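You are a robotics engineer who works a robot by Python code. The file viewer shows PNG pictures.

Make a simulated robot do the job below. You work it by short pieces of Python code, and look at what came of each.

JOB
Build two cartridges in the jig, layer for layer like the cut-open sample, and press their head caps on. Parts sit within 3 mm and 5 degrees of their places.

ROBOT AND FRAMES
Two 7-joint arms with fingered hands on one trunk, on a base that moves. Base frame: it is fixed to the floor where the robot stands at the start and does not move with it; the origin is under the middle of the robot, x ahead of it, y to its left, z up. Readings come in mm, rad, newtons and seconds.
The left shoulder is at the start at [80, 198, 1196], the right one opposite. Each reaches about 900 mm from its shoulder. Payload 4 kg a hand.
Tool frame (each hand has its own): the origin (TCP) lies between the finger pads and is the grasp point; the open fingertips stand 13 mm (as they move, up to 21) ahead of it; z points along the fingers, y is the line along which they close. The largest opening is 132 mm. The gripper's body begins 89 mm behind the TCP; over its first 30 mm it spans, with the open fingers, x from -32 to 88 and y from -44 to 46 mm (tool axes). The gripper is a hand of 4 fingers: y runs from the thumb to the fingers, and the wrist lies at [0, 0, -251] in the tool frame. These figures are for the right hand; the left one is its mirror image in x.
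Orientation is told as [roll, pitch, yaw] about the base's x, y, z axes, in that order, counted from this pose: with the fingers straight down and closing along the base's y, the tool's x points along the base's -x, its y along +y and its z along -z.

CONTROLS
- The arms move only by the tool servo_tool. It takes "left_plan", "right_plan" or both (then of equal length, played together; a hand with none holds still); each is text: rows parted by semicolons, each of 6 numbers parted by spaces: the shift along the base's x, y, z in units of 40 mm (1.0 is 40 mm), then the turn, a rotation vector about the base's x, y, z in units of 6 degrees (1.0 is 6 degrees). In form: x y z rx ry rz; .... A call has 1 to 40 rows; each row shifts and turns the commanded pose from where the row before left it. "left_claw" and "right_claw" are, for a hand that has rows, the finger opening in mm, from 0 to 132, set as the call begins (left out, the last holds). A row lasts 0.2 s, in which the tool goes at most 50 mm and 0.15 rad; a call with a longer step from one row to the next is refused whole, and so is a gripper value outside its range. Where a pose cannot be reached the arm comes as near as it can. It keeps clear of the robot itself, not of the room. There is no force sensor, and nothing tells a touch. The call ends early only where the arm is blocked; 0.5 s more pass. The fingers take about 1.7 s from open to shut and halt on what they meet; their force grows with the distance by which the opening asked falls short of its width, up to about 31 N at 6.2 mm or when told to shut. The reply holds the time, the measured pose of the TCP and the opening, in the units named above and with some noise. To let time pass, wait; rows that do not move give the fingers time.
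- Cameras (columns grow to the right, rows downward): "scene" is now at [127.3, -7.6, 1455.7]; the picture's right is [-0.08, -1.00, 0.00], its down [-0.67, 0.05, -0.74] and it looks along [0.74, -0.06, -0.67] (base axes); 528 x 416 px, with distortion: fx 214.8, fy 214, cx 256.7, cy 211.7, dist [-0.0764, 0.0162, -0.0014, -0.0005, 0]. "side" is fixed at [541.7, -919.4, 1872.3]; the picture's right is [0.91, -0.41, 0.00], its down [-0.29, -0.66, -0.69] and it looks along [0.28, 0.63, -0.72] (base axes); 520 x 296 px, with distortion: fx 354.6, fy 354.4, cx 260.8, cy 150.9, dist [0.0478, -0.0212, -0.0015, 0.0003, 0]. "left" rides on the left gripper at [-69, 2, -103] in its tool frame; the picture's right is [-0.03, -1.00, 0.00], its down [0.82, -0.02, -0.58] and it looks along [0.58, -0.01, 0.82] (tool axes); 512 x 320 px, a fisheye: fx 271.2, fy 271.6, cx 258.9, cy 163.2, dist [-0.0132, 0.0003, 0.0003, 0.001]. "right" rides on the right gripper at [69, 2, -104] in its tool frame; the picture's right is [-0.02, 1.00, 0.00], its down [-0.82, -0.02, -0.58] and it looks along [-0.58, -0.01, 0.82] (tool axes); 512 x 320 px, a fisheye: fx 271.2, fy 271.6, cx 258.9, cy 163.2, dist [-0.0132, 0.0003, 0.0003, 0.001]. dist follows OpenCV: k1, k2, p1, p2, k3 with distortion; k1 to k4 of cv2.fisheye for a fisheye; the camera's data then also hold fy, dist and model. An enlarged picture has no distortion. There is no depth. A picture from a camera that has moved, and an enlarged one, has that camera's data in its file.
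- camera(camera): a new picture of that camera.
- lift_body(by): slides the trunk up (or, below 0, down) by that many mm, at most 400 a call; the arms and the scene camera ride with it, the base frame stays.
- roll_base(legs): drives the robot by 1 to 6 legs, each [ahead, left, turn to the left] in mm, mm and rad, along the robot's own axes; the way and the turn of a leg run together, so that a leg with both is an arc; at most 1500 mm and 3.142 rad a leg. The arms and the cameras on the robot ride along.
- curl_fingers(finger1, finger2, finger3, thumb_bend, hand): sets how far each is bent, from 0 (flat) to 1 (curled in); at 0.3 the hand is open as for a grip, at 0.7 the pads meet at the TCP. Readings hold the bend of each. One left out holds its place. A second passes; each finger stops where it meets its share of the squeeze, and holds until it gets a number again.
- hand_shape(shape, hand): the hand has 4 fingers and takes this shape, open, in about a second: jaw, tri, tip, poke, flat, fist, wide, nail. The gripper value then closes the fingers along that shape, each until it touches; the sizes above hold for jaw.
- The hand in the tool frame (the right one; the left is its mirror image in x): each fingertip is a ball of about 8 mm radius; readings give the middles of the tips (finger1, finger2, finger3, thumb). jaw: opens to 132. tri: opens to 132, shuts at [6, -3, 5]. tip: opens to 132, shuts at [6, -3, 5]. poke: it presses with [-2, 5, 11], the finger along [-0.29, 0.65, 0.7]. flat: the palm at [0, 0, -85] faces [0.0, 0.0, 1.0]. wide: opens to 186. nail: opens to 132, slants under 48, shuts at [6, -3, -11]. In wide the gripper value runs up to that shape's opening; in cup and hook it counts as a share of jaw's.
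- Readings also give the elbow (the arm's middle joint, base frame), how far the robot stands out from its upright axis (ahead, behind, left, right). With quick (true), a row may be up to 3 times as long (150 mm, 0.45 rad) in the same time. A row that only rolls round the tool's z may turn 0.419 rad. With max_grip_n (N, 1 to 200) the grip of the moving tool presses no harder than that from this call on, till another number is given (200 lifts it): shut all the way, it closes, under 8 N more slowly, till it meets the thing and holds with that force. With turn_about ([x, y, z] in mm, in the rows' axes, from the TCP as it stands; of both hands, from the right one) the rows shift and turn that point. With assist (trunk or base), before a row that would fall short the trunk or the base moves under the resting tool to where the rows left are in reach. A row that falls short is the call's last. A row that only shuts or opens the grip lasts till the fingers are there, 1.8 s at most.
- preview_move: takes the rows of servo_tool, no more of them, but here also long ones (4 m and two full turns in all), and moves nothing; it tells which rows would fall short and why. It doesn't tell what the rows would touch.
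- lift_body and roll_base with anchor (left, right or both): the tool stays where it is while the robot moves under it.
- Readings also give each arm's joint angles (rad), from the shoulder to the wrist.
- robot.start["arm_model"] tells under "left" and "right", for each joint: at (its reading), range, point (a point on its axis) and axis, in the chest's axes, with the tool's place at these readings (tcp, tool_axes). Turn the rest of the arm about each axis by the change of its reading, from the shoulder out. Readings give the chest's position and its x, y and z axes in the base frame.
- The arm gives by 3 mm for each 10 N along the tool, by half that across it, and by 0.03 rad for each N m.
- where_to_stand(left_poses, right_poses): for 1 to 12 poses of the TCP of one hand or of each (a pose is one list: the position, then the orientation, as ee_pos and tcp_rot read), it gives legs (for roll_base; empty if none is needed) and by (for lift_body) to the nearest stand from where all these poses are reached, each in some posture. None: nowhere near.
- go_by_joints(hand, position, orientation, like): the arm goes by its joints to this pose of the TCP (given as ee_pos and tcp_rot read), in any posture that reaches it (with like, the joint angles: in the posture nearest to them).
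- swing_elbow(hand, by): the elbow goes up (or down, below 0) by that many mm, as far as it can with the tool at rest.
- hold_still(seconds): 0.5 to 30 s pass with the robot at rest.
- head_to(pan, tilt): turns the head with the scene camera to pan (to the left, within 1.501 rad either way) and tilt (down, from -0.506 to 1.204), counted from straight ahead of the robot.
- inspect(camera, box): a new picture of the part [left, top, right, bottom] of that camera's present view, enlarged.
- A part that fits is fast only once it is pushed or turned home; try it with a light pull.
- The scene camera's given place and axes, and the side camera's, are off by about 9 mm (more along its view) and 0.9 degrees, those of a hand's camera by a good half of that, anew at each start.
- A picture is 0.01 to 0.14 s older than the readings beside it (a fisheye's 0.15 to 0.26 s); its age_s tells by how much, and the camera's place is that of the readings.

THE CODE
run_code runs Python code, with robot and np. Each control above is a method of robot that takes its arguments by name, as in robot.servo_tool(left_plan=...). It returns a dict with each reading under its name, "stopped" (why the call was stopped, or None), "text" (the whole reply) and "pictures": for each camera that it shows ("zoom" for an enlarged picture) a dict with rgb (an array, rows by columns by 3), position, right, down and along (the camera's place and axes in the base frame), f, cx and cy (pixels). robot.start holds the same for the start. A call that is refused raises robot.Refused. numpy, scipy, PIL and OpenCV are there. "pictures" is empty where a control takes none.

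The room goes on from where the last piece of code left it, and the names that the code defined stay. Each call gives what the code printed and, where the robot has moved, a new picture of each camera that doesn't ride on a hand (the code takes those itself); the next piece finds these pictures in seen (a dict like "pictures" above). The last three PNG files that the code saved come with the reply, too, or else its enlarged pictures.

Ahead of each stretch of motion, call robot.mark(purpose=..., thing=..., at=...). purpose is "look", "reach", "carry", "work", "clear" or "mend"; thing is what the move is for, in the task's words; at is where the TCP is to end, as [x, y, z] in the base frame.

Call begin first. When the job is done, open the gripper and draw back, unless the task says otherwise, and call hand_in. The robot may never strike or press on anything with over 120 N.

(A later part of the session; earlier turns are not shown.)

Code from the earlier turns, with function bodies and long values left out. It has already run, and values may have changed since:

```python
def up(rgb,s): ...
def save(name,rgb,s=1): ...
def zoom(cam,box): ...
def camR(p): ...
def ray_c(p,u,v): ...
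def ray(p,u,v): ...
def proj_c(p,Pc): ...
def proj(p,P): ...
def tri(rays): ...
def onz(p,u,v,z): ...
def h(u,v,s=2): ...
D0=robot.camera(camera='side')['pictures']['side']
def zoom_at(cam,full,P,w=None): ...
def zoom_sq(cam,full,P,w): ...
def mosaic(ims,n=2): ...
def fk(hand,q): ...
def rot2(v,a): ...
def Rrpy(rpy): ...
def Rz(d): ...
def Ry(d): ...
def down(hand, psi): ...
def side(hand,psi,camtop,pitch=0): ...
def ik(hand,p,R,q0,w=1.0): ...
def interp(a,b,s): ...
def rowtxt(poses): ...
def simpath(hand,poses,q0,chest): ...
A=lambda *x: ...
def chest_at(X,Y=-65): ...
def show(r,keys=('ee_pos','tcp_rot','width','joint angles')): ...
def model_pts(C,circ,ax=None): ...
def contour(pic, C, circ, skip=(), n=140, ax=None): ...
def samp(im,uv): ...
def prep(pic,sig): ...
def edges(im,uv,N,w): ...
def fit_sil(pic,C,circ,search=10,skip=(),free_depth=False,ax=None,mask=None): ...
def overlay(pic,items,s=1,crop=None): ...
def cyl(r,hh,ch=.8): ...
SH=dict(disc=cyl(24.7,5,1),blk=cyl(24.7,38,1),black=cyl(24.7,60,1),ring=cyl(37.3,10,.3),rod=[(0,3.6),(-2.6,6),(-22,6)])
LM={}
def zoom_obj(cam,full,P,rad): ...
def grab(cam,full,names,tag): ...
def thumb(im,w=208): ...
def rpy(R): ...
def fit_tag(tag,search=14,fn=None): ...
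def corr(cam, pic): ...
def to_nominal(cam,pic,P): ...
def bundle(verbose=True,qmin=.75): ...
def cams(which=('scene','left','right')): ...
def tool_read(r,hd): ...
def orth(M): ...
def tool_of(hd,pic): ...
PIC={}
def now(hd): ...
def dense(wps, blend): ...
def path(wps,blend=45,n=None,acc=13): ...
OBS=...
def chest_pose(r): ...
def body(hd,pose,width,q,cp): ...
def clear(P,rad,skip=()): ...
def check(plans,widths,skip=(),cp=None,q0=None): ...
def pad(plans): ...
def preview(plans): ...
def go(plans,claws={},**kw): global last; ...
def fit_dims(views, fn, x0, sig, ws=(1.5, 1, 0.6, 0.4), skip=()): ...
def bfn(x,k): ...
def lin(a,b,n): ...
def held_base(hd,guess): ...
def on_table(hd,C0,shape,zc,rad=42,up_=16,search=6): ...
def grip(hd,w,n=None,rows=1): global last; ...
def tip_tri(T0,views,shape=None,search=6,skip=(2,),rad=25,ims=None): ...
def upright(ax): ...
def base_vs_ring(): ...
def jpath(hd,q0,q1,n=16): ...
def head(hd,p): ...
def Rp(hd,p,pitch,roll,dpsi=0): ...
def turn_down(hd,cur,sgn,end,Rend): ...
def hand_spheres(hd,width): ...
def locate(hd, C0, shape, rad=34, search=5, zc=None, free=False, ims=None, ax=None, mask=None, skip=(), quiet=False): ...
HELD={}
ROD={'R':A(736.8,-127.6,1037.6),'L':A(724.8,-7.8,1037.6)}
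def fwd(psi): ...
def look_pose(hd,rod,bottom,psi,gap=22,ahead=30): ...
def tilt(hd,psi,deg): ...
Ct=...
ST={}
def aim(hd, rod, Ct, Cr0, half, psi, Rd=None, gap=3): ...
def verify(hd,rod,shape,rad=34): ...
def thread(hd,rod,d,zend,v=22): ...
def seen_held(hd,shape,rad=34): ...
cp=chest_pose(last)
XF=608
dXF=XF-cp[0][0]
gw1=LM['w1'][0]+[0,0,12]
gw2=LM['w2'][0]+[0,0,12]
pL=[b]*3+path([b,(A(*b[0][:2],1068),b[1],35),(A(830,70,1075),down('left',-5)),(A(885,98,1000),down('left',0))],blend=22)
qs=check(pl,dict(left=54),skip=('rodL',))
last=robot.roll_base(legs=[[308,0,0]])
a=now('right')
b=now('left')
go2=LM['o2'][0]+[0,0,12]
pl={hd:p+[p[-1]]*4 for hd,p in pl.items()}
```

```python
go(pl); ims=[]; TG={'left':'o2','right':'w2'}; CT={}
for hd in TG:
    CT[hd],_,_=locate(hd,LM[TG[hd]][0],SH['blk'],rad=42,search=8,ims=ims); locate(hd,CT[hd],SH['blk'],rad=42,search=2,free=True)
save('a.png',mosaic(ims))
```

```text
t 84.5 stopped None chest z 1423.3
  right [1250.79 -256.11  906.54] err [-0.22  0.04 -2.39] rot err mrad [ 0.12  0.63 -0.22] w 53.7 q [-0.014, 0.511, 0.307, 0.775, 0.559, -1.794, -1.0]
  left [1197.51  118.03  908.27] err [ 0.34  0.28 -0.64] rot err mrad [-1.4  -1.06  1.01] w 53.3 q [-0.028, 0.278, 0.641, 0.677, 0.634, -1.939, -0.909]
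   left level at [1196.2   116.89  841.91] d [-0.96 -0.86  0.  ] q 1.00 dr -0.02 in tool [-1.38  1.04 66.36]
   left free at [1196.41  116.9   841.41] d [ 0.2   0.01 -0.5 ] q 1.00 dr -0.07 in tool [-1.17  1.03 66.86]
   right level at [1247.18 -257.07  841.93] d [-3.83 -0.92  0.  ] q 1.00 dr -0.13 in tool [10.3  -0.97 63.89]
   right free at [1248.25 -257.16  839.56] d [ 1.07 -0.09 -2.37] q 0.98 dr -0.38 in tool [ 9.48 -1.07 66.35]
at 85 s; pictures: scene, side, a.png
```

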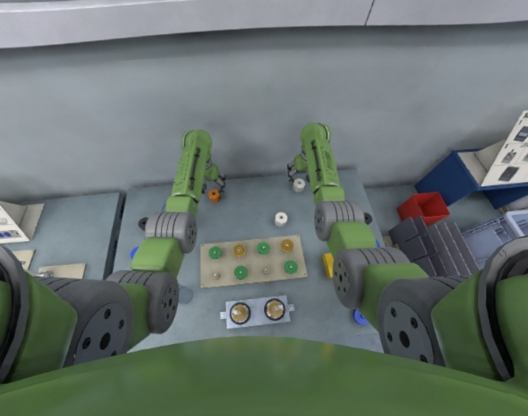

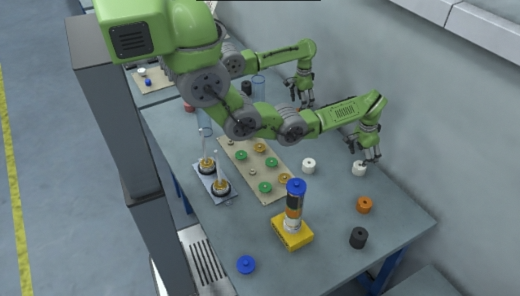

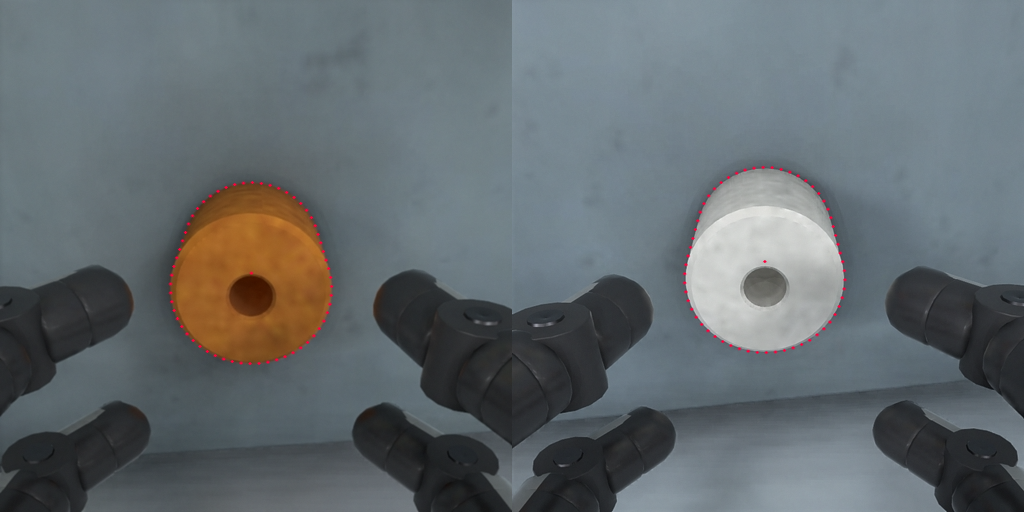

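```python
CT['right']=A(1247.7,-257.1,841.2); pl={}; RG={'right':tilt('right',0,6),'left':down('left',0)}
for hd in TG:
    a=tool_of(hd,PIC[hd]); g=CT[hd]+[0,0,9]-5*RG[hd][:,2]
    p=path([a,(g+[0,0,25],RG[hd],20),(g,RG[hd],10)],blend=10); pl[hd]=p+[p[-1]]
go(pl); ims=[]
for hd in TG: locate(hd,CT[hd],SH['blk'],rad=42,search=4,ims=ims); locate(hd,CT[hd],SH['blk'],rad=42,search=4,free=True)
save('a.png',mosaic(ims))
```

```text
t 86.2 stopped None chest z 1423.3
  left [1196.36  116.42  856.77] err [ 0.16 -0.47  0.86] rot err mrad [-4.22 -2.56  2.25] w 53.3 q [-0.031, 0.358, 0.478, 0.614, 0.539, -1.74, -1.002]
  right [1247.38 -257.06  855.39] err [0.2  0.04 0.22] rot err mrad [ 0.29 -1.29  2.64] w 53.7 q [-0.012, 0.59, 0.169, 0.668, 0.464, -1.574, -1.096]
   left level at [1197.6   116.62  841.91] d [ 1.39 -0.27  0.  ] q 1.00 dr -0.02 in tool [ 1.2  -0.26 14.86]
   left free at [1197.31  116.63  842.39] d [ 1.11 -0.26  0.48] q 1.00 dr -0.02 in tool [ 0.91 -0.27 14.39]
   right level at [1248.42 -257.62  841.2 ] d [ 0.72 -0.52  0.  ] q 0.96 dr -0.05 in tool [ 0.47 -0.57 14.22]
   right free at [1248.36 -257.63  841.29] d [ 0.66 -0.53  0.09] q 0.96 dr -0.05 in tool [ 0.52 -0.58 14.12]
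at 86 s; pictures: scene, side, a.png
```

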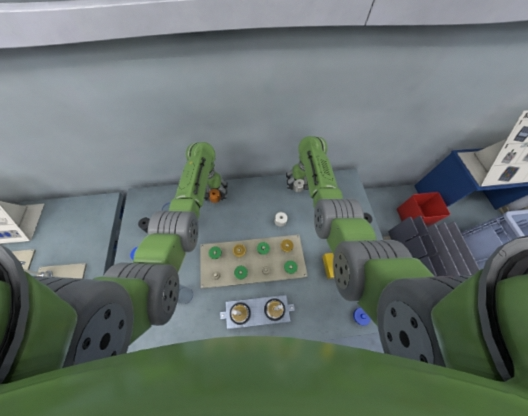

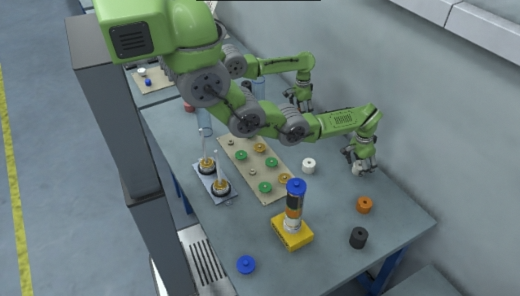

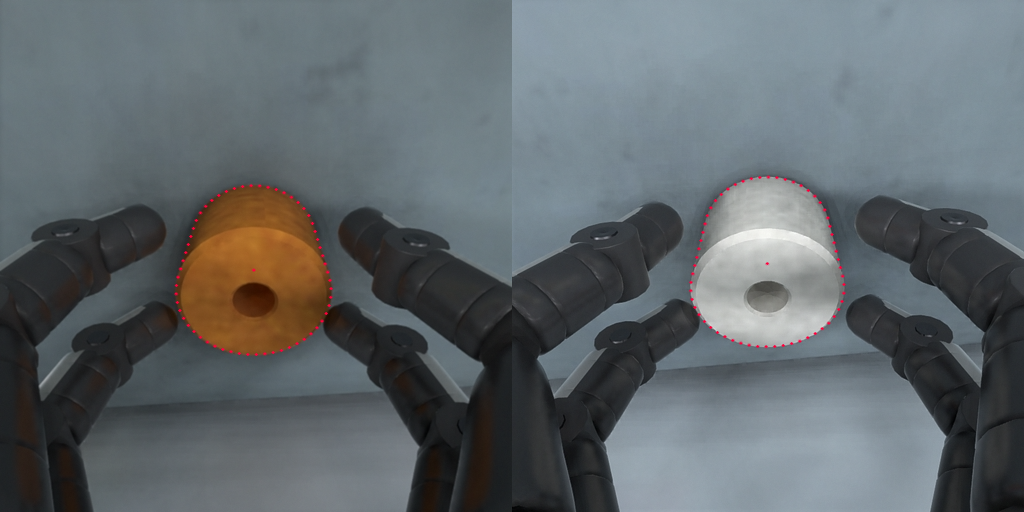

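```python
def grip2(claws,n,rows=4):
    global last
    kw={}
    for hd,w in claws.items(): kw[hd+'_plan']='; '.join(['0 0 0 0 0 0']*rows); kw[hd+'_claw']=w
    last=robot.servo_tool(max_grip_n=n,**kw)
    for hd in claws: now(hd); print(hd,'w',last[hd+'_width'],last[hd+'_fingertips'],last['stopped'])
grip2(dict(left=0,right=0),10); AX={}
for hd in TG:
    _,HELD[hd],_=locate(hd,CT[hd],SH['blk'],rad=42,search=3,free=True); AX[hd]=tool_of(hd,PIC[hd])[1].T@A(0,0,1)
cp=chest_pose(last); XJ=385; dB=A(cp[0][0]-XJ,0,0); print(cp[0])
a=now('right'); b=now('left'); Rr=tilt('right',18,6)
lpR=ROD['R']+35*fwd(18)+[0,0,33+16]
pl={'right':path([a,(a[0]+[-3,0,50],a[1],25),(A(1150,-215,1040),tilt('right',8,6)),(lpR+dB,Rr)],blend=60),'left':path([b,(b[0]+[-2,0,50],b[1],25),(A(1140,95,1030),b[1]),(A(820,80,1078)+dB,down('left',-10))],blend=60)}
qs=check(pl,{},skip=('w2','o2')); preview(pl)
```

```text
left w 33.4 [[-17.0, 23.7, 4.4], [17.8, 24.4, 4.8], [18.0, -24.1, 5.2], [-18.3, -22.6, 5.3]] None
right w 32.2 [[17.6, 23.5, 5.0], [-17.9, 25.1, 4.5], [-17.2, -24.6, 5.6], [19.4, -22.0, 5.4]] None
   left free at [1196.92  115.48  842.73] d [ 0.72 -1.41  0.82] q 0.84 dr 0.05 in tool [ 0.52  0.78 13.95]
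   right free at [1247.54 -256.2   840.85] d [-0.16  0.9  -0.35] q 0.84 dr -0.04 in tool [ 1.5   0.75 14.48]
[ 613.   -63.7 1423.3]
left 10 rows; ik err 0.0 clear (27, 'wall', 'row', 0) q [-0.15 -0.59  1.66  0.94  1.13 -2.67 -0.47]
right 13 rows; ik err 0.0 clear (26, 'wall', 'row', 0) q [-0.45 -0.7   1.51  1.33  1.17 -2.74 -0.26]
arm to arm 94 row 13
every row is in reach
at 88 s; pictures: scene, side, 552_zoom.png, 553_zoom.png
```

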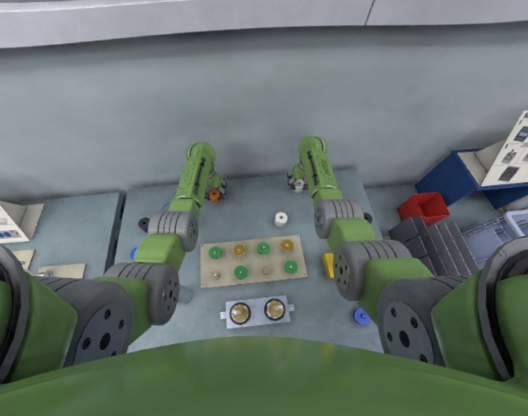

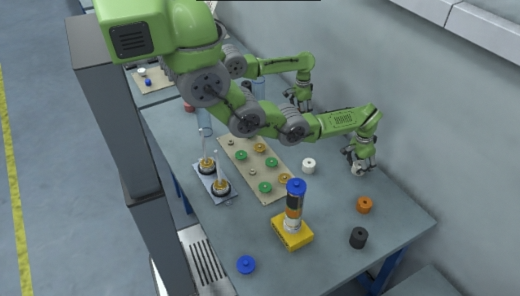

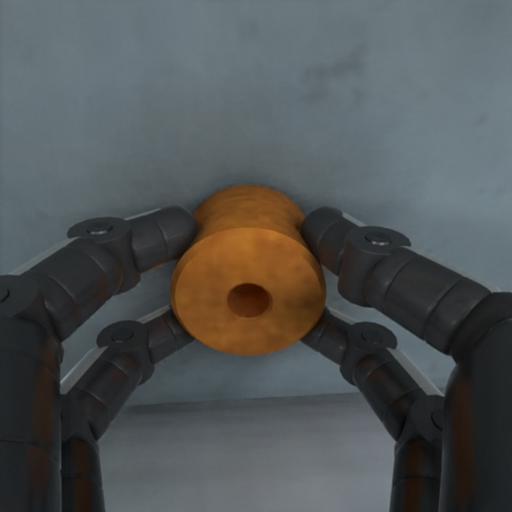

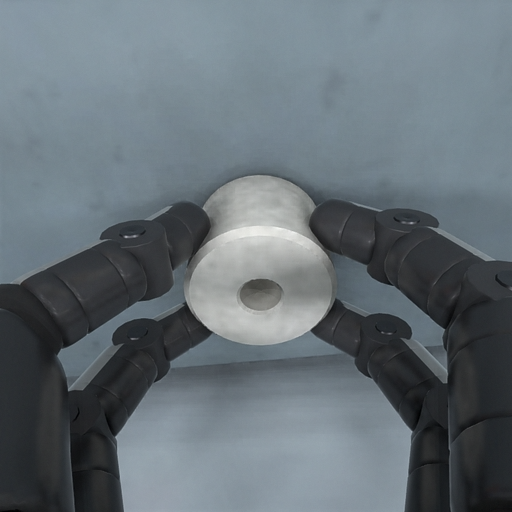

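```python
def held_pose(hd,shape,rad=44,ims=None):
    # place and axis of the held part, in the tool frame
    t,R=tool_of(hd,PIC[hd]); C0=t+R@HELD[hd]; a0=R@AX[hd]; c=corr(hd,zoom_obj(hd,PIC[hd],C0,rad))
    C,q,_=fit_sil(c,C0,shape,3,free_depth=True,ax=a0)
    e1=R[:,0]; e2=R[:,1]
    fn=lambda x,k:(C+x[:3],shape,a0+x[3]*e1+x[4]*e2)
    x,e=fit_dims([(c,0)],fn,np.zeros(5),np.array([2,2,2,.05,.05]),ws=(1,.6,.4))
    Cn,_,an=fn(x,0); an=an/np.linalg.norm(an)
    print('  ',hd,'held',R.T@(Cn-t),'shift',R.T@(Cn-t)-HELD[hd],'axis (deg)',np.degrees(an[:2]),'was',np.degrees(a0[:2]),'q %.2f e %.2f'%(q,e))
    if ims is not None: ims.append(overlay(c,[(Cn,shape,(),an)]))
    return Cn,an,q
robot.mark(purpose='carry',thing='white block and orange block to the jig',at=lpR.tolist())
go(pl); ok=last['stopped'] is None
for hd in TG: _,_,q=held_pose(hd,SH['blk']); ok&=q>.6
if ok:
    last=robot.roll_base(legs=[[-225,0,0]]); last=robot.hold_still(seconds=1.5); show(last)
    now('left'); now('right'); ims=[]
    for hd in TG: held_pose(hd,SH['blk'],ims=ims)
    Ct,it,_=locate('right',ROD['R'],SH['rod'],rad=18,search=6,skip=(2,),ims=ims)
    Cr0,_,_=locate('right',LM['ringR'][0],SH['ring'],rad=50,ims=ims)
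    save('a.png',mosaic(ims,2))
```

```text
t 91.5 stopped None chest z 1423.3
  right [1000.1  -117.01 1087.84] err [ 2.02 -0.23  1.24] rot err mrad [ 1.09  2.23 -6.73] w 31.7 q [-0.449, -0.651, 1.454, 1.354, 1.257, -2.834, -0.168]
  left [1045.42   81.   1078.71] err [-2.58  1.    0.71] rot err mrad [ 5.72  0.38 -6.82] w 33.0 q [-0.148, -0.583, 1.628, 0.969, 1.15, -2.707, -0.45]
   left held [ 0.67  0.84 14.17] shift [0.15 0.06 0.22] axis (deg) [ 0.51 -0.37] was [ 0.12 -0.6 ] q 0.84 e 0.08
   right held [ 1.42  0.74 14.42] shift [-0.08 -0.   -0.07] axis (deg) [-0.41 -0.1 ] was [ 0.2  -0.01] q 0.84 e 0.08
t 95.4 stopped None base [379.2, -65.4, -0.001] chest [380.6, -63.0, 1423.8]
left [819.3, 81.0, 1077.1] [-0.002, -0.001, 2.956] 33.0 [-0.148, -0.585, 1.628, 0.97, 1.15, -2.707, -0.45]
right [772.2, -117.2, 1088.2] [0.001, -0.103, 0.305] 31.7 [-0.449, -0.651, 1.456, 1.354, 1.257, -2.834, -0.168]
   left held [ 0.81  0.65 14.01] shift [ 0.29 -0.13  0.07] axis (deg) [-0.35 -0.42] was [ 0.11 -0.55] q 0.82 e 0.09
   right held [ 1.45  0.7  14.5 ] shift [-0.05 -0.05  0.02] axis (deg) [-0.74 -0.32] was [0.19 0.04] q 0.74 e 0.09
   right level at [ 736.74 -129.45 1037.6 ] d [-0.06 -1.85  0.  ] q 1.00 dr 0.04 in tool [41.36 -0.56 47.24]
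Traceback (most recent call last):
  File "code67", line 21, in <module>
    Cr0,_,_=locate('right',LM['ringR'][0],SH['ring'],rad=50,ims=ims)
            ~~~~~~^^^^^^^^^^^^^^^^^^^^^^^^^^^^^^^^^^^^^^^^^^^^^^^^^^
  File "code52", line 4, in locate
    t,R=tool_of(hd,PIC[hd]); c=corr(hd,zoom_obj(hd,PIC[hd],np.array(C0,float),rad)); C,q,dr=fit_sil(c,C0,shape,search,skip,ax=ax,mask=mask)
                               ~~~~^^^^^^^^^^^^^^^^^^^^^^^^^^^^^^^^^^^^^^^^^^^^^^^^
  File "code18", line 5, in corr
    p=dict(pic)
TypeError: 'NoneType' object is not iterable
at 95 s; pictures: scene, side, 567_zoom.png, 568_zoom.png, 569_zoom.png
```

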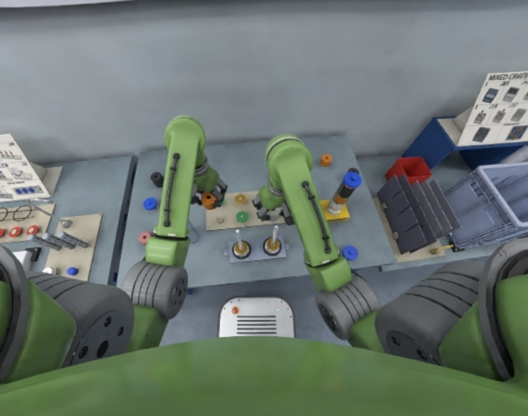

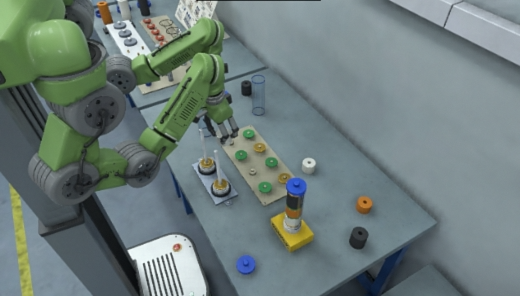

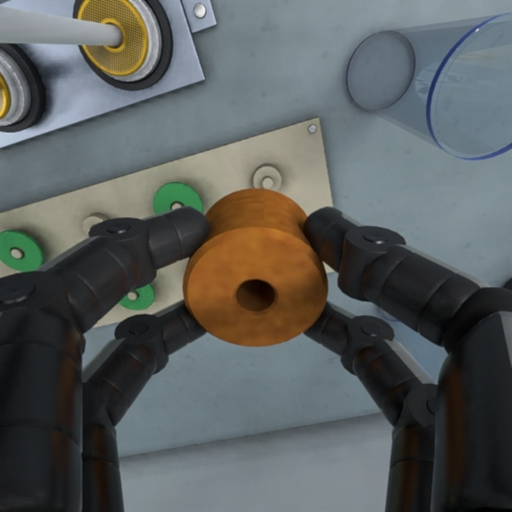

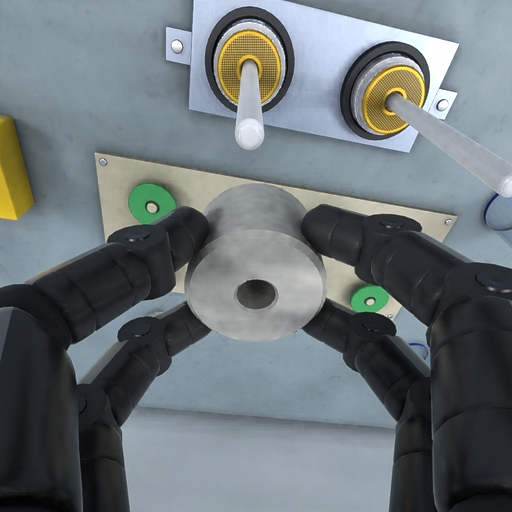

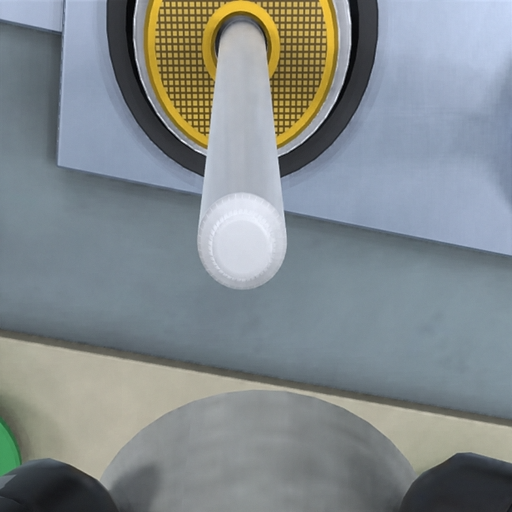

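```python
def zoom_obj(cam,full,P,rad):
    H_,W_=full['rgb'].shape[:2]; u,v=proj(full,P)[0]
    if not(-40<u<W_+40 and -40<v<H_+40) or ((P-full['position'])@camR(full))[2]<20: return None
    hh=max(rad/np.linalg.norm(P-full['position'])*full['f']*1.15,H_/14); w=hh*W_/H_
    du=max(0,w-u)-max(0,u+w-W_); dv=max(0,hh-v)-max(0,v+hh-H_)
    if abs(dv)>hh*.5: v+=dv*.8; 
    if abs(du)>w*.5: u+=du*.8
    return zoom(cam,[int(round(b)) for b in [max(0,u-w),max(0,v-hh),min(W_,u+w),min(H_,v+hh)]])
ims=[]; Cr0,_,q=locate('right',LM['ringR'][0],SH['ring'],rad=62,ims=ims)
print('tip-ring',Ct-Cr0)
def verify(hd,rod,shape,half,rad=44):
    ims=[]; Cd,an,q=held_pose(hd,shape,rad,ims); B=Cd-half*an
    Cr,_,q2=locate(hd,LM['ring'+rod][0],SH['ring'],rad=58,ims=ims); T=Cr+ST['tmr']; print('tip - underside',T-B)
    c=corr('side',zoom_sq('side',D0,B,16)); ims.append(c['rgb'])
    save('a.png',mosaic(ims,3)); return T-B
if q>.6:
    t,R=tool_of('right',PIC['right'])
    robot.mark(purpose='carry',thing='white block onto the right rod',at=(ROD['R']+[0,0,-76]).tolist())
    aim('right','R',Ct,Cr0,19,18,Rd=upright(R@AX['right'])@R); d=verify('right','R',SH['blk'],19)
```

```text
right level at [ 736.33 -130.17  837.61] d [-0.24 -2.88  0.  ] q 0.93 dr -0.31 in tool [ 62.49  -1.28 246.12]
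tip-ring [  0.41   0.71 199.99]
t 97.3 stopped None chest z 1424.2
  right [ 737.82 -129.49 1073.38] err [ 0.9   0.7  -0.78] rot err mrad [0.97 1.98 1.02] w 31.8 q [-0.459, -0.833, 1.452, 1.499, 1.138, -2.705, -0.272]
   right held [ 1.39  0.74 14.49] shift [-0.11 -0.    0.  ] axis (deg) [-0.87 -0.33] was [ 0.11 -0.06] q 0.79 e 0.09
   right level at [ 737.5  -128.37  837.61] d [ 0.93 -1.08  0.  ] q 0.94 dr -0.32 in tool [ 24.58   0.69 234.48]
tip - underside [-0.09  0.95 -2.23]
at 97 s; pictures: scene, side, a.png
```

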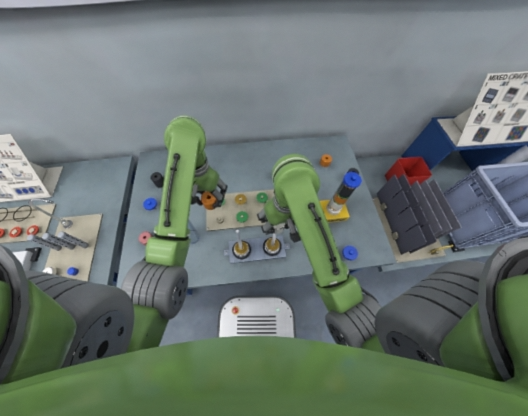

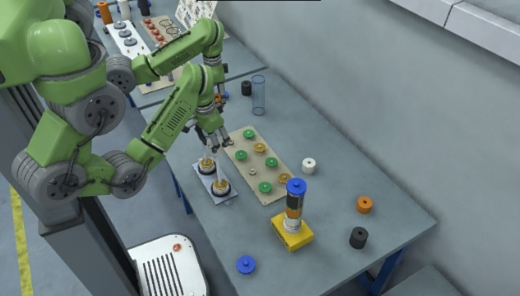

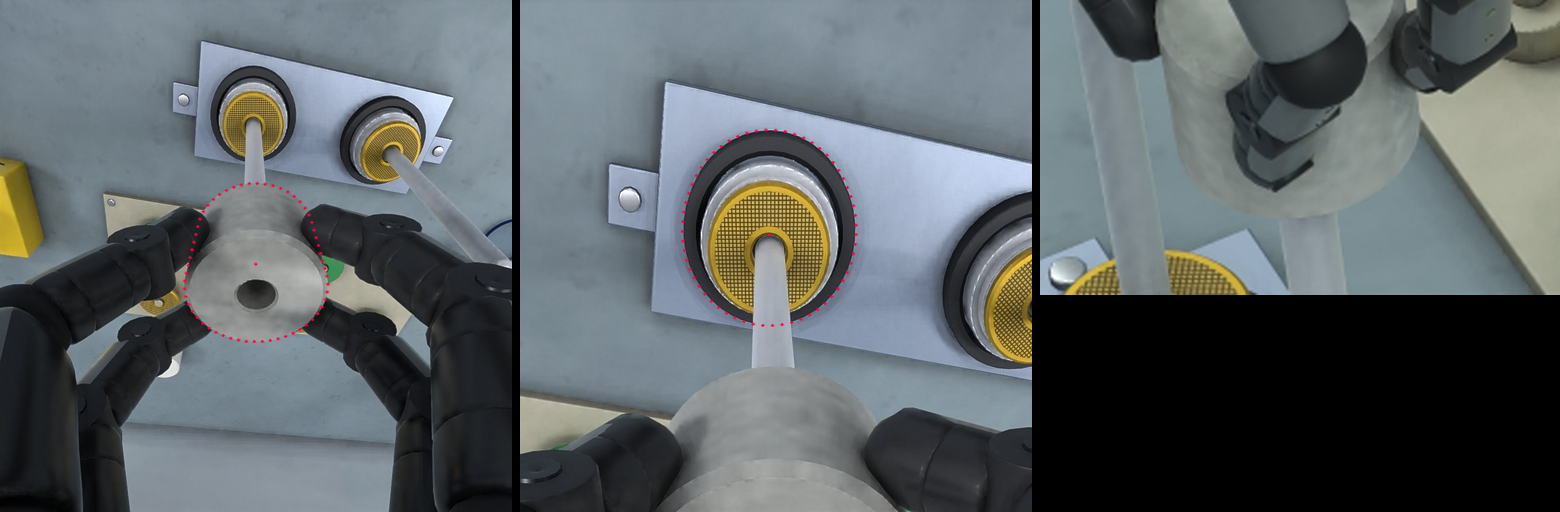

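```python
thread('right','R',d,0,v=18); ims=[]; Cd,an,q=held_pose('right',SH['blk'],ims=ims)
ims+=[PIC['right']['rgb'],zoom_sq('side',D0,Cd-[0,0,30],30)['rgb']]; save('a.png',mosaic(ims,3))
```

```text
t 100.0 stopped None chest z 1424.6
  right [ 735.6  -130.42  961.41] err [-2.13 -1.88 -0.19] rot err mrad [-3.41 -5.27  1.24] w 31.8 q [-0.464, -0.7, 1.026, 1.569, 0.784, -2.239, -0.618]
   right held [ 1.4   0.72 14.41] shift [-0.1  -0.03 -0.07] axis (deg) [-1.07 -0.27] was [-0.19  0.14] q 0.74 e 0.08
at 100 s; pictures: scene, side, a.png
```

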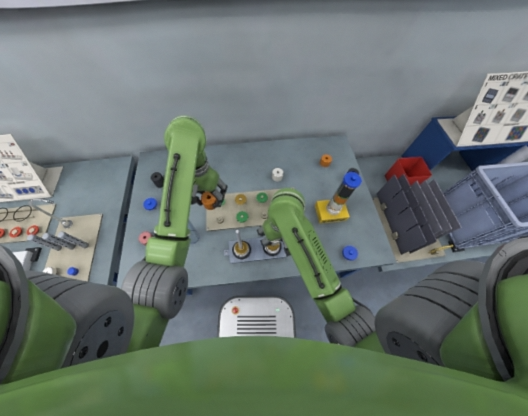

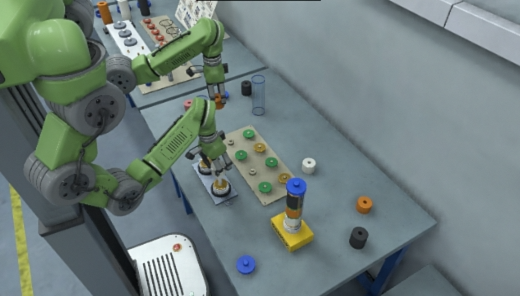

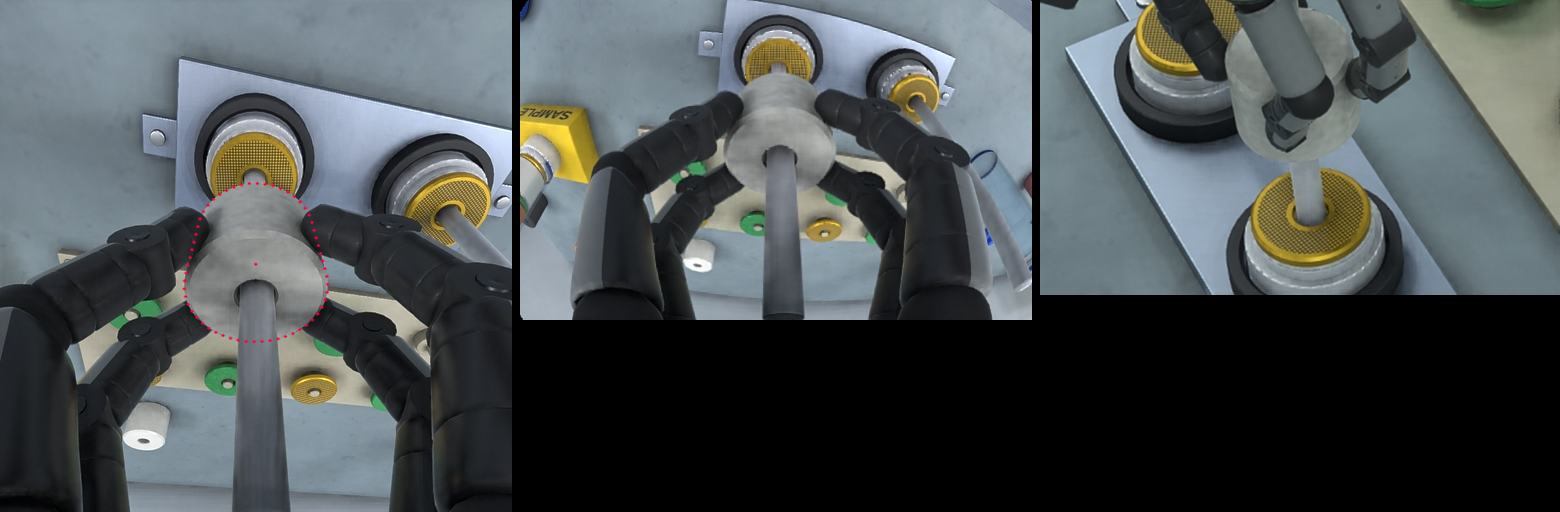

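```python
def leave(hd,psi):
    a=tool_of(hd,PIC[hd]); z=max(a[0][2]+25,1008)
    return [a,(A(*a[0][:2],z),a[1],28,14),(A(*a[0][:2],z+8)+55*fwd(psi),a[1],40,25)]
def to_disc(hd,name,psi0,psi,wait=3):
    w=leave(hd,psi0); Rd=down(hd,psi); h_=LM[name][0]
    p=[w[0]]*wait+path(w+[(A(h_[0]-8,h_[1],1000),Rd,42,50),(h_+[0,0,52],Rd)])
    return p+[p[-1]]*2
pl={'right':to_disc('right','n4',18,10)}
check(pl,dict(right=52),skip=('rodR',)); check({'right':pl['right'][5:]},dict(right=52))
if preview(pl):
    robot.mark(purpose='reach',thing='green disc',at=(LM['n4'][0]+[0,0,4]).tolist())
    go(pl,dict(right=52)); ims=[]
    C,_,_=locate('right',LM['n4'][0],SH['disc'],ims=ims); Cf,_,_=locate('right',C,SH['disc'],free=True,search=1)
    ims.append(zoom_sq('side',D0,A(736,-128,890),24)['rgb']); ims.append(zoom_sq('scene',robot.camera(camera='scene')['pictures']['scene'],A(730,-68,900),34)['rgb']); save('a.png',mosaic(ims,3))
```

```text
right 16 rows; ik err 0.0 clear (57, 'rodL', 10, 'row', 0) q [-0.16 -0.05  0.73  1.    0.7  -2.07 -0.88]
arm to arm 102 row 7
right 11 rows; ik err 0.0 clear (16, 'rodR', 18, 'row', 1) q [-0.16 -0.05  0.73  1.    0.7  -2.07 -0.88]
arm to arm 102 row 2
every row is in reach
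t 104.5 stopped None chest z 1421.4
  right [ 885.29 -189.76  894.93] err [ 1.32  2.97 -1.43] rot err mrad [ 4.47  4.54 -0.88] w 52.7 q [-0.168, -0.058, 0.752, 0.997, 0.714, -2.087, -0.869]
   right level at [ 882.58 -193.35  844.37] d [-1.39 -0.62  0.  ] q 1.00 dr 0.01 in tool [ 3.1  -3.33 50.56]
   right free at [ 882.75 -193.34  843.96] d [ 0.17  0.01 -0.41] q 1.00 dr -0.05 in tool [ 2.92 -3.35 50.97]
at 104 s; pictures: scene, side, a.png
```

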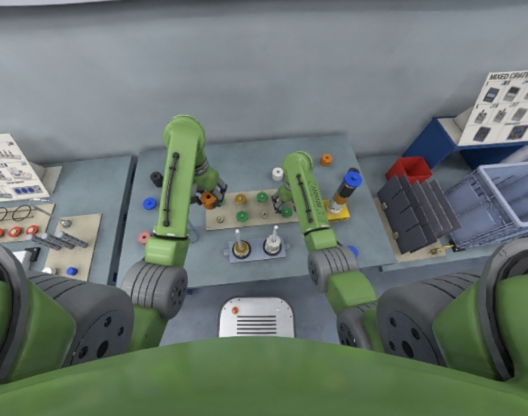

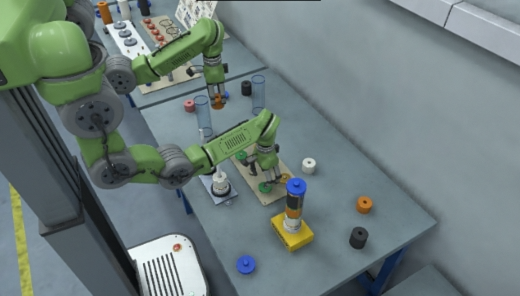

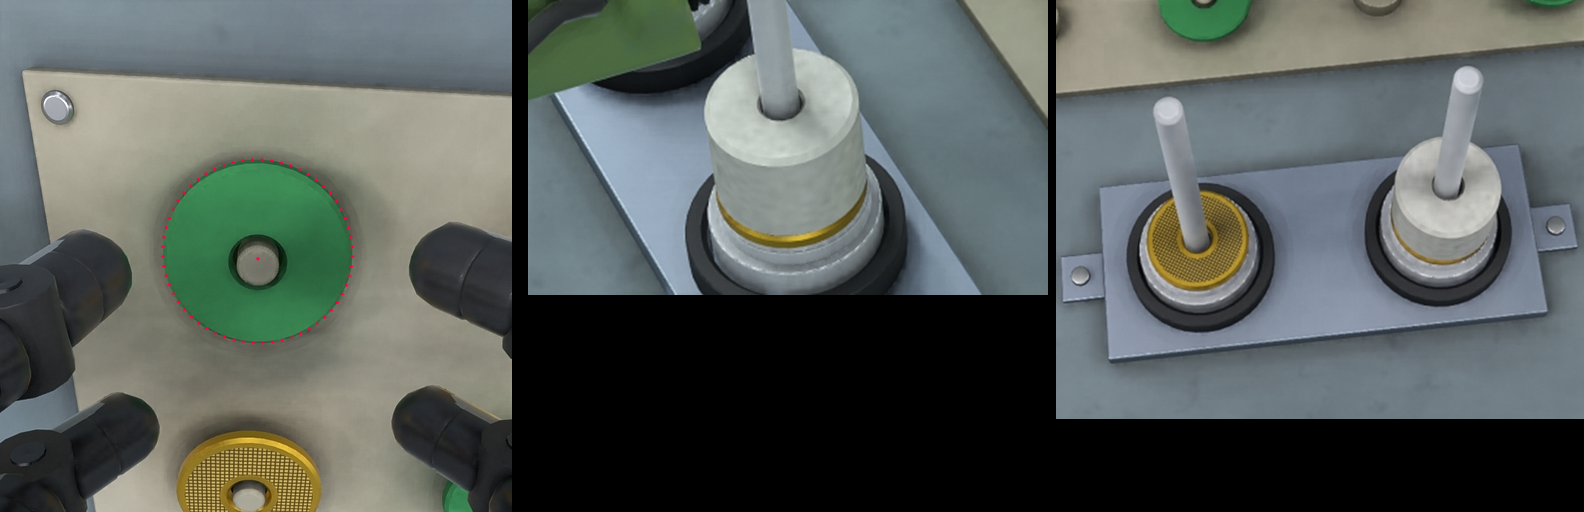

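```python
def descend_disc(hd,C,psi,zt=4.8):
    a=tool_of(hd,PIC[hd]); Rd=down(hd,psi); g=C+[0,0,zt]
    p=path([a,(g+[0,0,18],Rd,20),(g,Rd,8)],blend=10); return p+[p[-1]]*2
def disc_in_hand(hd,C,ims=None):
    _,i1,_=locate(hd,C,SH['disc'],ims=ims,search=4); _,i2,_=locate(hd,C,SH['disc'],free=True,search=4); return .35*i1+.65*i2
def close_disc(its,zt=4.8):
    pl={}
    for hd,it in its.items():
        t,R=tool_of(hd,PIC[hd]); dd=it-[0,0,zt]; dd[abs(dd)<.7]=0; dd[2]*=.7; e=(t+R@dd,R); pl[hd]=[(t,R)]+[e]*5
    go(pl,{hd:24 for hd in its},max_grip_n=6)
    for hd in its:
        t,R=tool_of(hd,PIC[hd]); _,HELD[hd],_=locate(hd,t+R@A(0,0,4.5),SH['disc'],free=True,search=4); AX[hd]=A(0,0,-1)
go({'right':descend_disc('right',(C+Cf)/2,10)}); ims=[]; it=disc_in_hand('right',(C+Cf)/2,ims); print(it)
if np.linalg.norm(it[:2])<3 and abs(it[2]-4.8)<3:
    close_disc({'right':it}); ims.append(zoom_obj('right',PIC['right'],C,34)['rgb'])
save('a.png',mosaic(ims))
```

```text
t 106.2 stopped None chest z 1421.4
  right [ 881.74 -194.41  850.05] err [-0.92 -1.06  1.09] rot err mrad [ 2.81 -1.82 -0.46] w 52.7 q [-0.162, -0.026, 0.637, 0.967, 0.62, -1.915, -0.969]
   right level at [ 883.11 -194.13  844.16] d [ 0.45 -0.78  0.  ] q 1.00 dr 0.08 in tool [-1.39  0.02  5.89]
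   right free at [ 882.75 -194.18  844.79] d [ 0.09 -0.84  0.63] q 1.00 dr 0.08 in tool [-1.02  0.04  5.26]
[-1.15  0.03  5.48]
t 107.7 stopped None chest z 1421.4
  right [ 882.32 -194.12  850.2 ] err [-0.56  0.08  0.14] rot err mrad [ 0.67 -0.58 -1.24] w 35.6 q [-0.162, -0.019, 0.634, 0.962, 0.618, -1.911, -0.97]
   right free at [ 880.77 -193.99  845.61] d [-1.56  0.12 -0.08] q 0.78 dr 0.12 in tool [1.51 0.38 4.58]
at 108 s; pictures: scene, side, a.png
```

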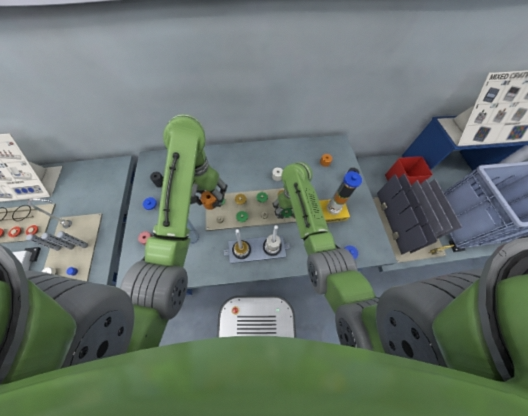

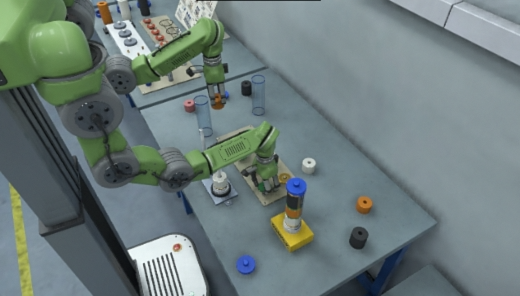

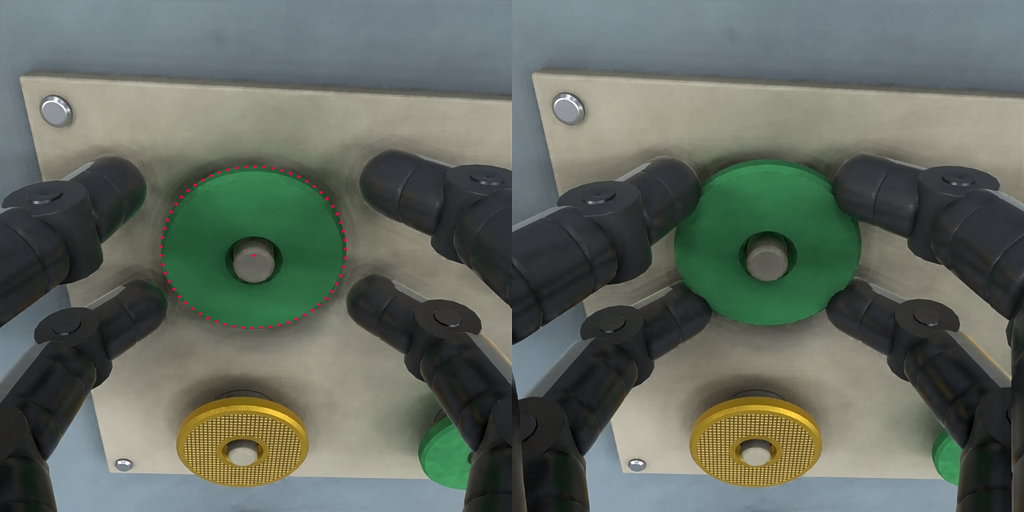

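```python
t,R=tool_of('right',PIC['right']); p=path([(t,R),(t+[0,0,10],R,7),(t+[0,0,28],R,14)],blend=3)
robot.mark(purpose='carry',thing='green disc onto the right rod',at=(ROD['R']+[0,0,-76]).tolist())
go({'right':p+[p[-1]]}); ims=[]; print(last['right_fingertips'])
t,R=tool_of('right',PIC['right']); _,it,q=locate('right',t+R@HELD['right'],SH['disc'],free=True,ims=ims,search=3); print(it-HELD['right'])
ims.append(zoom_sq('side',D0,t,12)['rgb']); save('a.png',mosaic(ims))
```

```text
t 109.2 stopped None chest z 1421.4
  right [ 884.82 -193.9   878.04] err [ 2.51  0.23 -0.16] rot err mrad [-0.56  0.77  1.2 ] w 35.6 q [-0.162, -0.054, 0.714, 0.988, 0.672, -2.016, -0.916]
[[18.8, 23.3, 4.7], [-17.7, 23.7, 4.2], [-17.9, -24.3, 5.2], [19.2, -24.2, 4.5]]
   right free at [ 883.23 -193.82  873.46] d [-0.04 -0.05  0.  ] q 0.76 dr 0.01 in tool [1.56 0.34 4.58]
[ 0.05 -0.04 -0.  ]
at 109 s; pictures: scene, side, a.png
```

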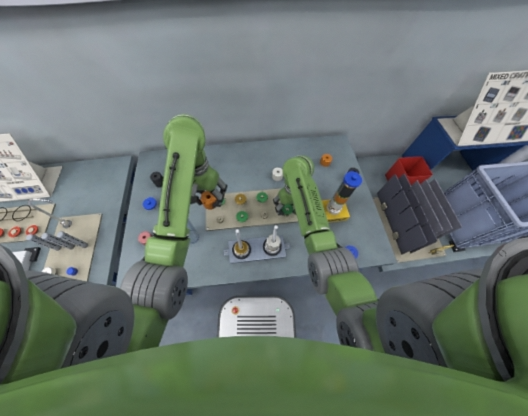

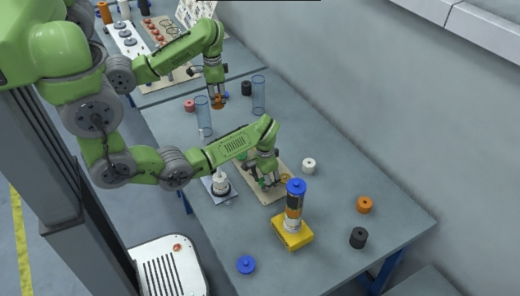

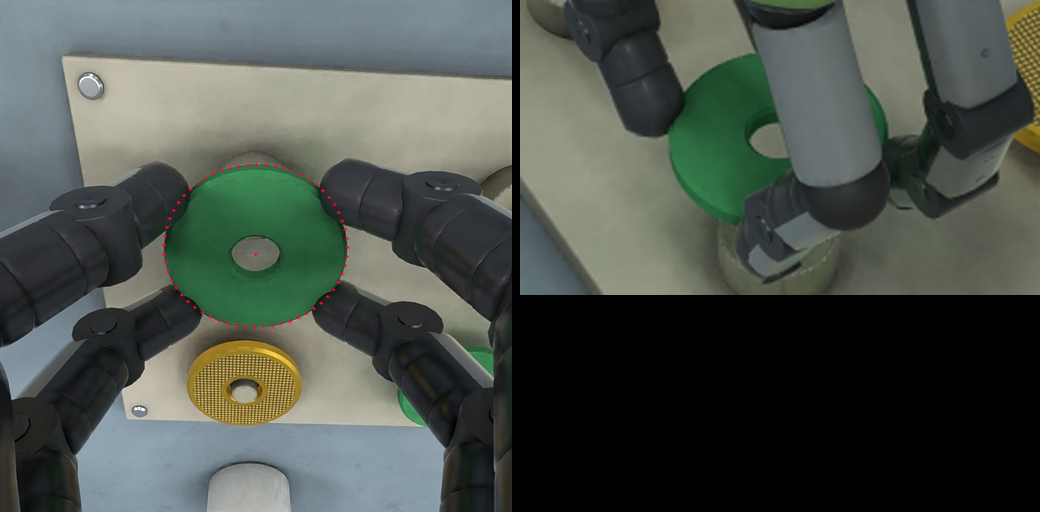

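```python
def to_rod(hd,rod,psi,bottom,ahead=30,gap=20,wait=0):
    a=tool_of(hd,PIC[hd]); lp=look_pose(hd,rod,bottom,psi,gap,ahead)
    w=[a]
    if a[0][2]<1000: w.append((A(*(a[0][:2]+.1*(lp[0][:2]-a[0][:2])),1010+bottom),interp(a,lp,.5)[1]))
    w+=[(lp[0]+40*fwd(psi)+[0,0,3],lp[1]),lp+(25,)]
    p=path(w,blend=55); return [a]*wait+p+[p[-1]]*2
def sight(hd,rod,ims=None):
    Ct,it,q=locate(hd,ROD[rod],SH['rod'],rad=18,search=7,skip=(2,),ims=ims)
    Cr0,_,q2=locate(hd,LM['ring'+rod][0],SH['ring'],rad=62,search=7,ims=ims); print('  tip-ring',Ct-Cr0)
    return Ct,Cr0,q>.75 and q2>.55 and np.linalg.norm((Ct-Cr0)[:2])<3.5
def verify_disc(hd,rod):
    ims=[]; t,R=tool_of(hd,PIC[hd]); Cd,it,q=locate(hd,t+R@HELD[hd],SH['disc'],free=True,ims=ims,search=2)
    Cr,_,q2=locate(hd,LM['ring'+rod][0],SH['ring'],rad=55,ims=ims); T=Cr+ST['tmr']; print('tip - part',T-Cd)
    c=corr(hd,zoom_obj(hd,PIC[hd],Cd,14)); ims.append(overlay(c,[(T,SH['rod'][:2])])); ST['ims']=ims
    save('a.png',mosaic(ims,3)); return T-Cd
def disc_over_rod(hd,rod,psi):
    ims=[]; t,R=tool_of(hd,PIC[hd]); _,it,q=locate(hd,t+R@HELD[hd],SH['disc'],free=True,ims=ims,search=3); print('  shift',it-HELD[hd]); HELD[hd]=it
    Ct,Cr0,ok=sight(hd,rod,ims)
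    if ok and q>.6: aim(hd,rod,Ct,Cr0,2.5,psi); return verify_disc(hd,rod)
    print('NOT OK'); save('a.png',mosaic(ims,3))
pl={'right':to_rod('right','R',18,7)}; check(pl,{})
if preview(pl):
    go(pl); d=disc_over_rod('right','R',18)
```

```text
right 12 rows; ik err 0.0 clear (21, 'rodR', 12, 'row', 10) q [-0.44 -0.7   1.62  1.08  1.13 -2.68 -0.32]
arm to arm 78 row 8
every row is in reach
t 112.8 stopped None chest z 1421.3
  right [ 764.39 -118.13 1065.26] err [-0.94  0.19  0.66] rot err mrad [-2.   -1.49 -5.9 ] w 35.2 q [-0.449, -0.705, 1.625, 1.087, 1.127, -2.681, -0.305]
   right free at [ 762.69 -118.35 1060.57] d [-0.15 -0.12 -0.11] q 0.69 dr 0.01 in tool [1.69 0.32 4.69]
  shift [ 0.18 -0.06  0.11]
   right level at [ 735.67 -128.72 1037.6 ] d [-1.13 -1.12  0.  ] q 1.00 dr 0.05 in tool [30.6  -1.3  27.64]
   right level at [ 735.58 -128.85  837.61] d [-1.   -1.56  0.  ] q 0.81 dr -0.20 in tool [ 30.9   -0.93 227.63]
  tip-ring [  0.09   0.13 199.99]
t 114.5 stopped None chest z 1421.3
  right [ 736.8  -130.04 1047.05] err [-0.58 -1.54 -0.74] rot err mrad [-4.64 -0.53  4.16] w 35.2 q [-0.452, -0.84, 1.573, 1.253, 1.087, -2.634, -0.351]
   right free at [ 735.13 -130.32 1042.33] d [ 0.04 -0.03 -0.03] q 0.73 dr -0.00 in tool [1.67 0.28 4.71]
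   right level at [ 736.61 -129.57  837.61] d [ 0.03 -2.28  0.  ] q 0.70 dr -0.31 in tool [ -0.16   1.47 209.43]
tip - part [ 1.57  0.88 -4.73]
at 115 s; pictures: scene, side, a.png
```

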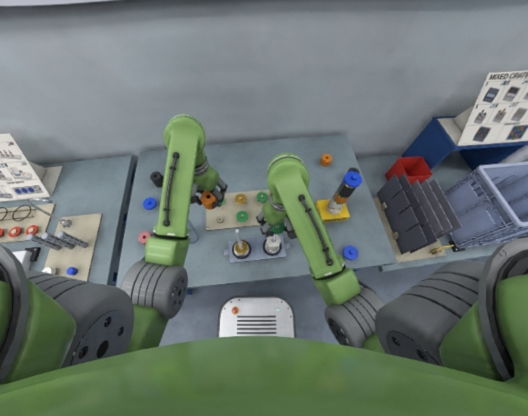

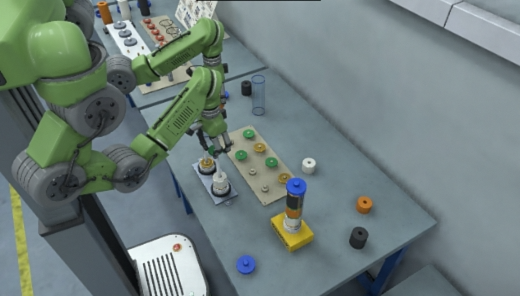

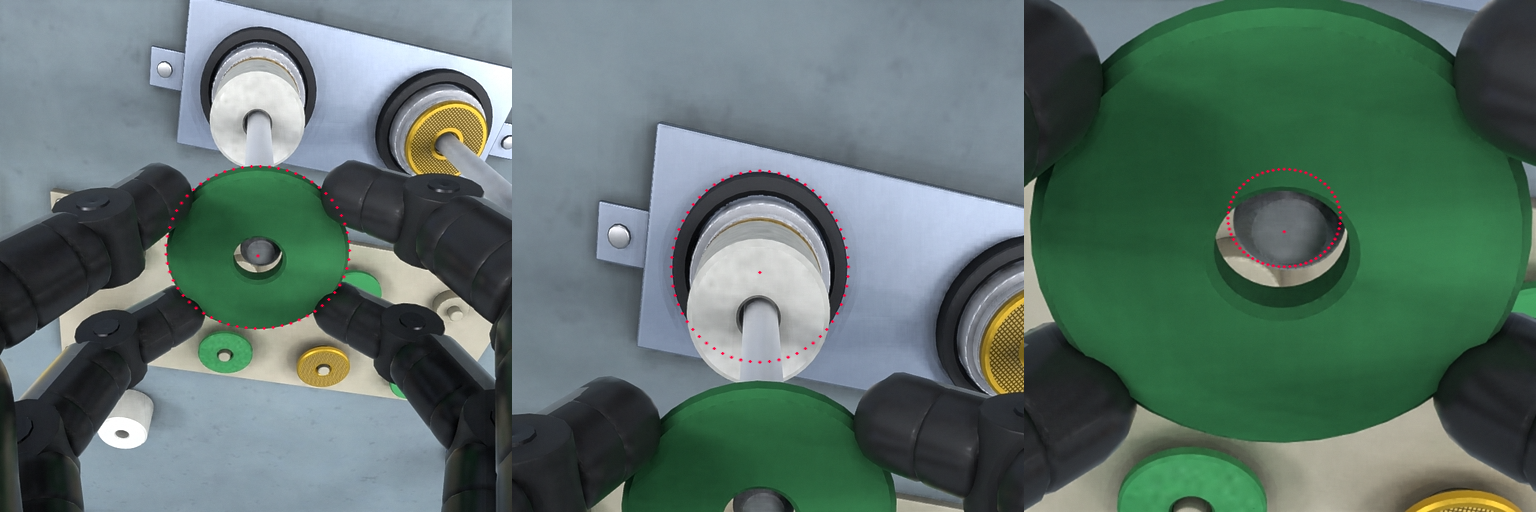

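```python
thread('right','R',d,0); seen_held('right',SH['disc'])
OBS['stackR']=(736.8,-127.6,27,911)
for k in ('w2','o2'): OBS.pop(k,None)
w=leave('right',18); pr=[w[0]]*3+path(w+[(A(870,-215,1020),down('right',5)),(A(975,-295,1010),down('right',-5))])
b=now('left'); Rl=down('left',-35); lp=(ROD['R']+35*fwd(-35)+[0,0,33+16],Rl)
pL=path([b,(A(820,-70,1090),down('left',-25)),(lp[0]+[25,-3,2],Rl),lp+(25,)]); 
for wait in (6,8,10):
    pl={'right':pr,'left':[b]*wait+pL+[pL[-1]]*2}; check(pl,dict(right=54),skip=('rodR',))
preview(pl)
```

```text
t 116.8 stopped None chest z 1421.3
  right [ 738.72 -127.76  961.76] err [0.34 1.4  0.16] rot err mrad [0.98 1.6  1.17] w 33.3 q [-0.456, -0.698, 1.222, 1.323, 0.866, -2.342, -0.571]
   right free at [ 737.   -127.84  956.42] d [ 0.    0.16 -0.65] q 0.61 dr -0.08 in tool [1.64 0.48 5.34]
  shift in hand [-0.05  0.16  0.65]
left 17 rows; ik err 0.0 clear (66, 'rodL', 6, 'row', 9) q [-0.74 -0.29  1.55  0.74  1.12 -2.66 -0.32]
right 15 rows; ik err 0.0 clear (31, 'sample', 16, 'row', 13) q [ 0.06  0.28  0.86  0.68  0.83 -2.29 -0.72]
arm to arm 36 row 14
left 19 rows; ik err 0.0 clear (66, 'rodL', 6, 'row', 11) q [-0.74 -0.29  1.55  0.74  1.12 -2.66 -0.32]
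right 15 rows; ik err 0.0 clear (31, 'sample', 16, 'row', 13) q [ 0.06  0.28  0.86  0.68  0.83 -2.29 -0.72]
arm to arm 39 row 16
left 21 rows; ik err 0.0 clear (66, 'rodL', 6, 'row', 13) q [-0.74 -0.29  1.55  0.74  1.12 -2.66 -0.32]
right 15 rows; ik err 0.0 clear (31, 'sample', 16, 'row', 13) q [ 0.06  0.28  0.86  0.68  0.83 -2.29 -0.72]
arm to arm 39 row 18
every row is in reach
at 117 s; pictures: scene, side, a.png
```

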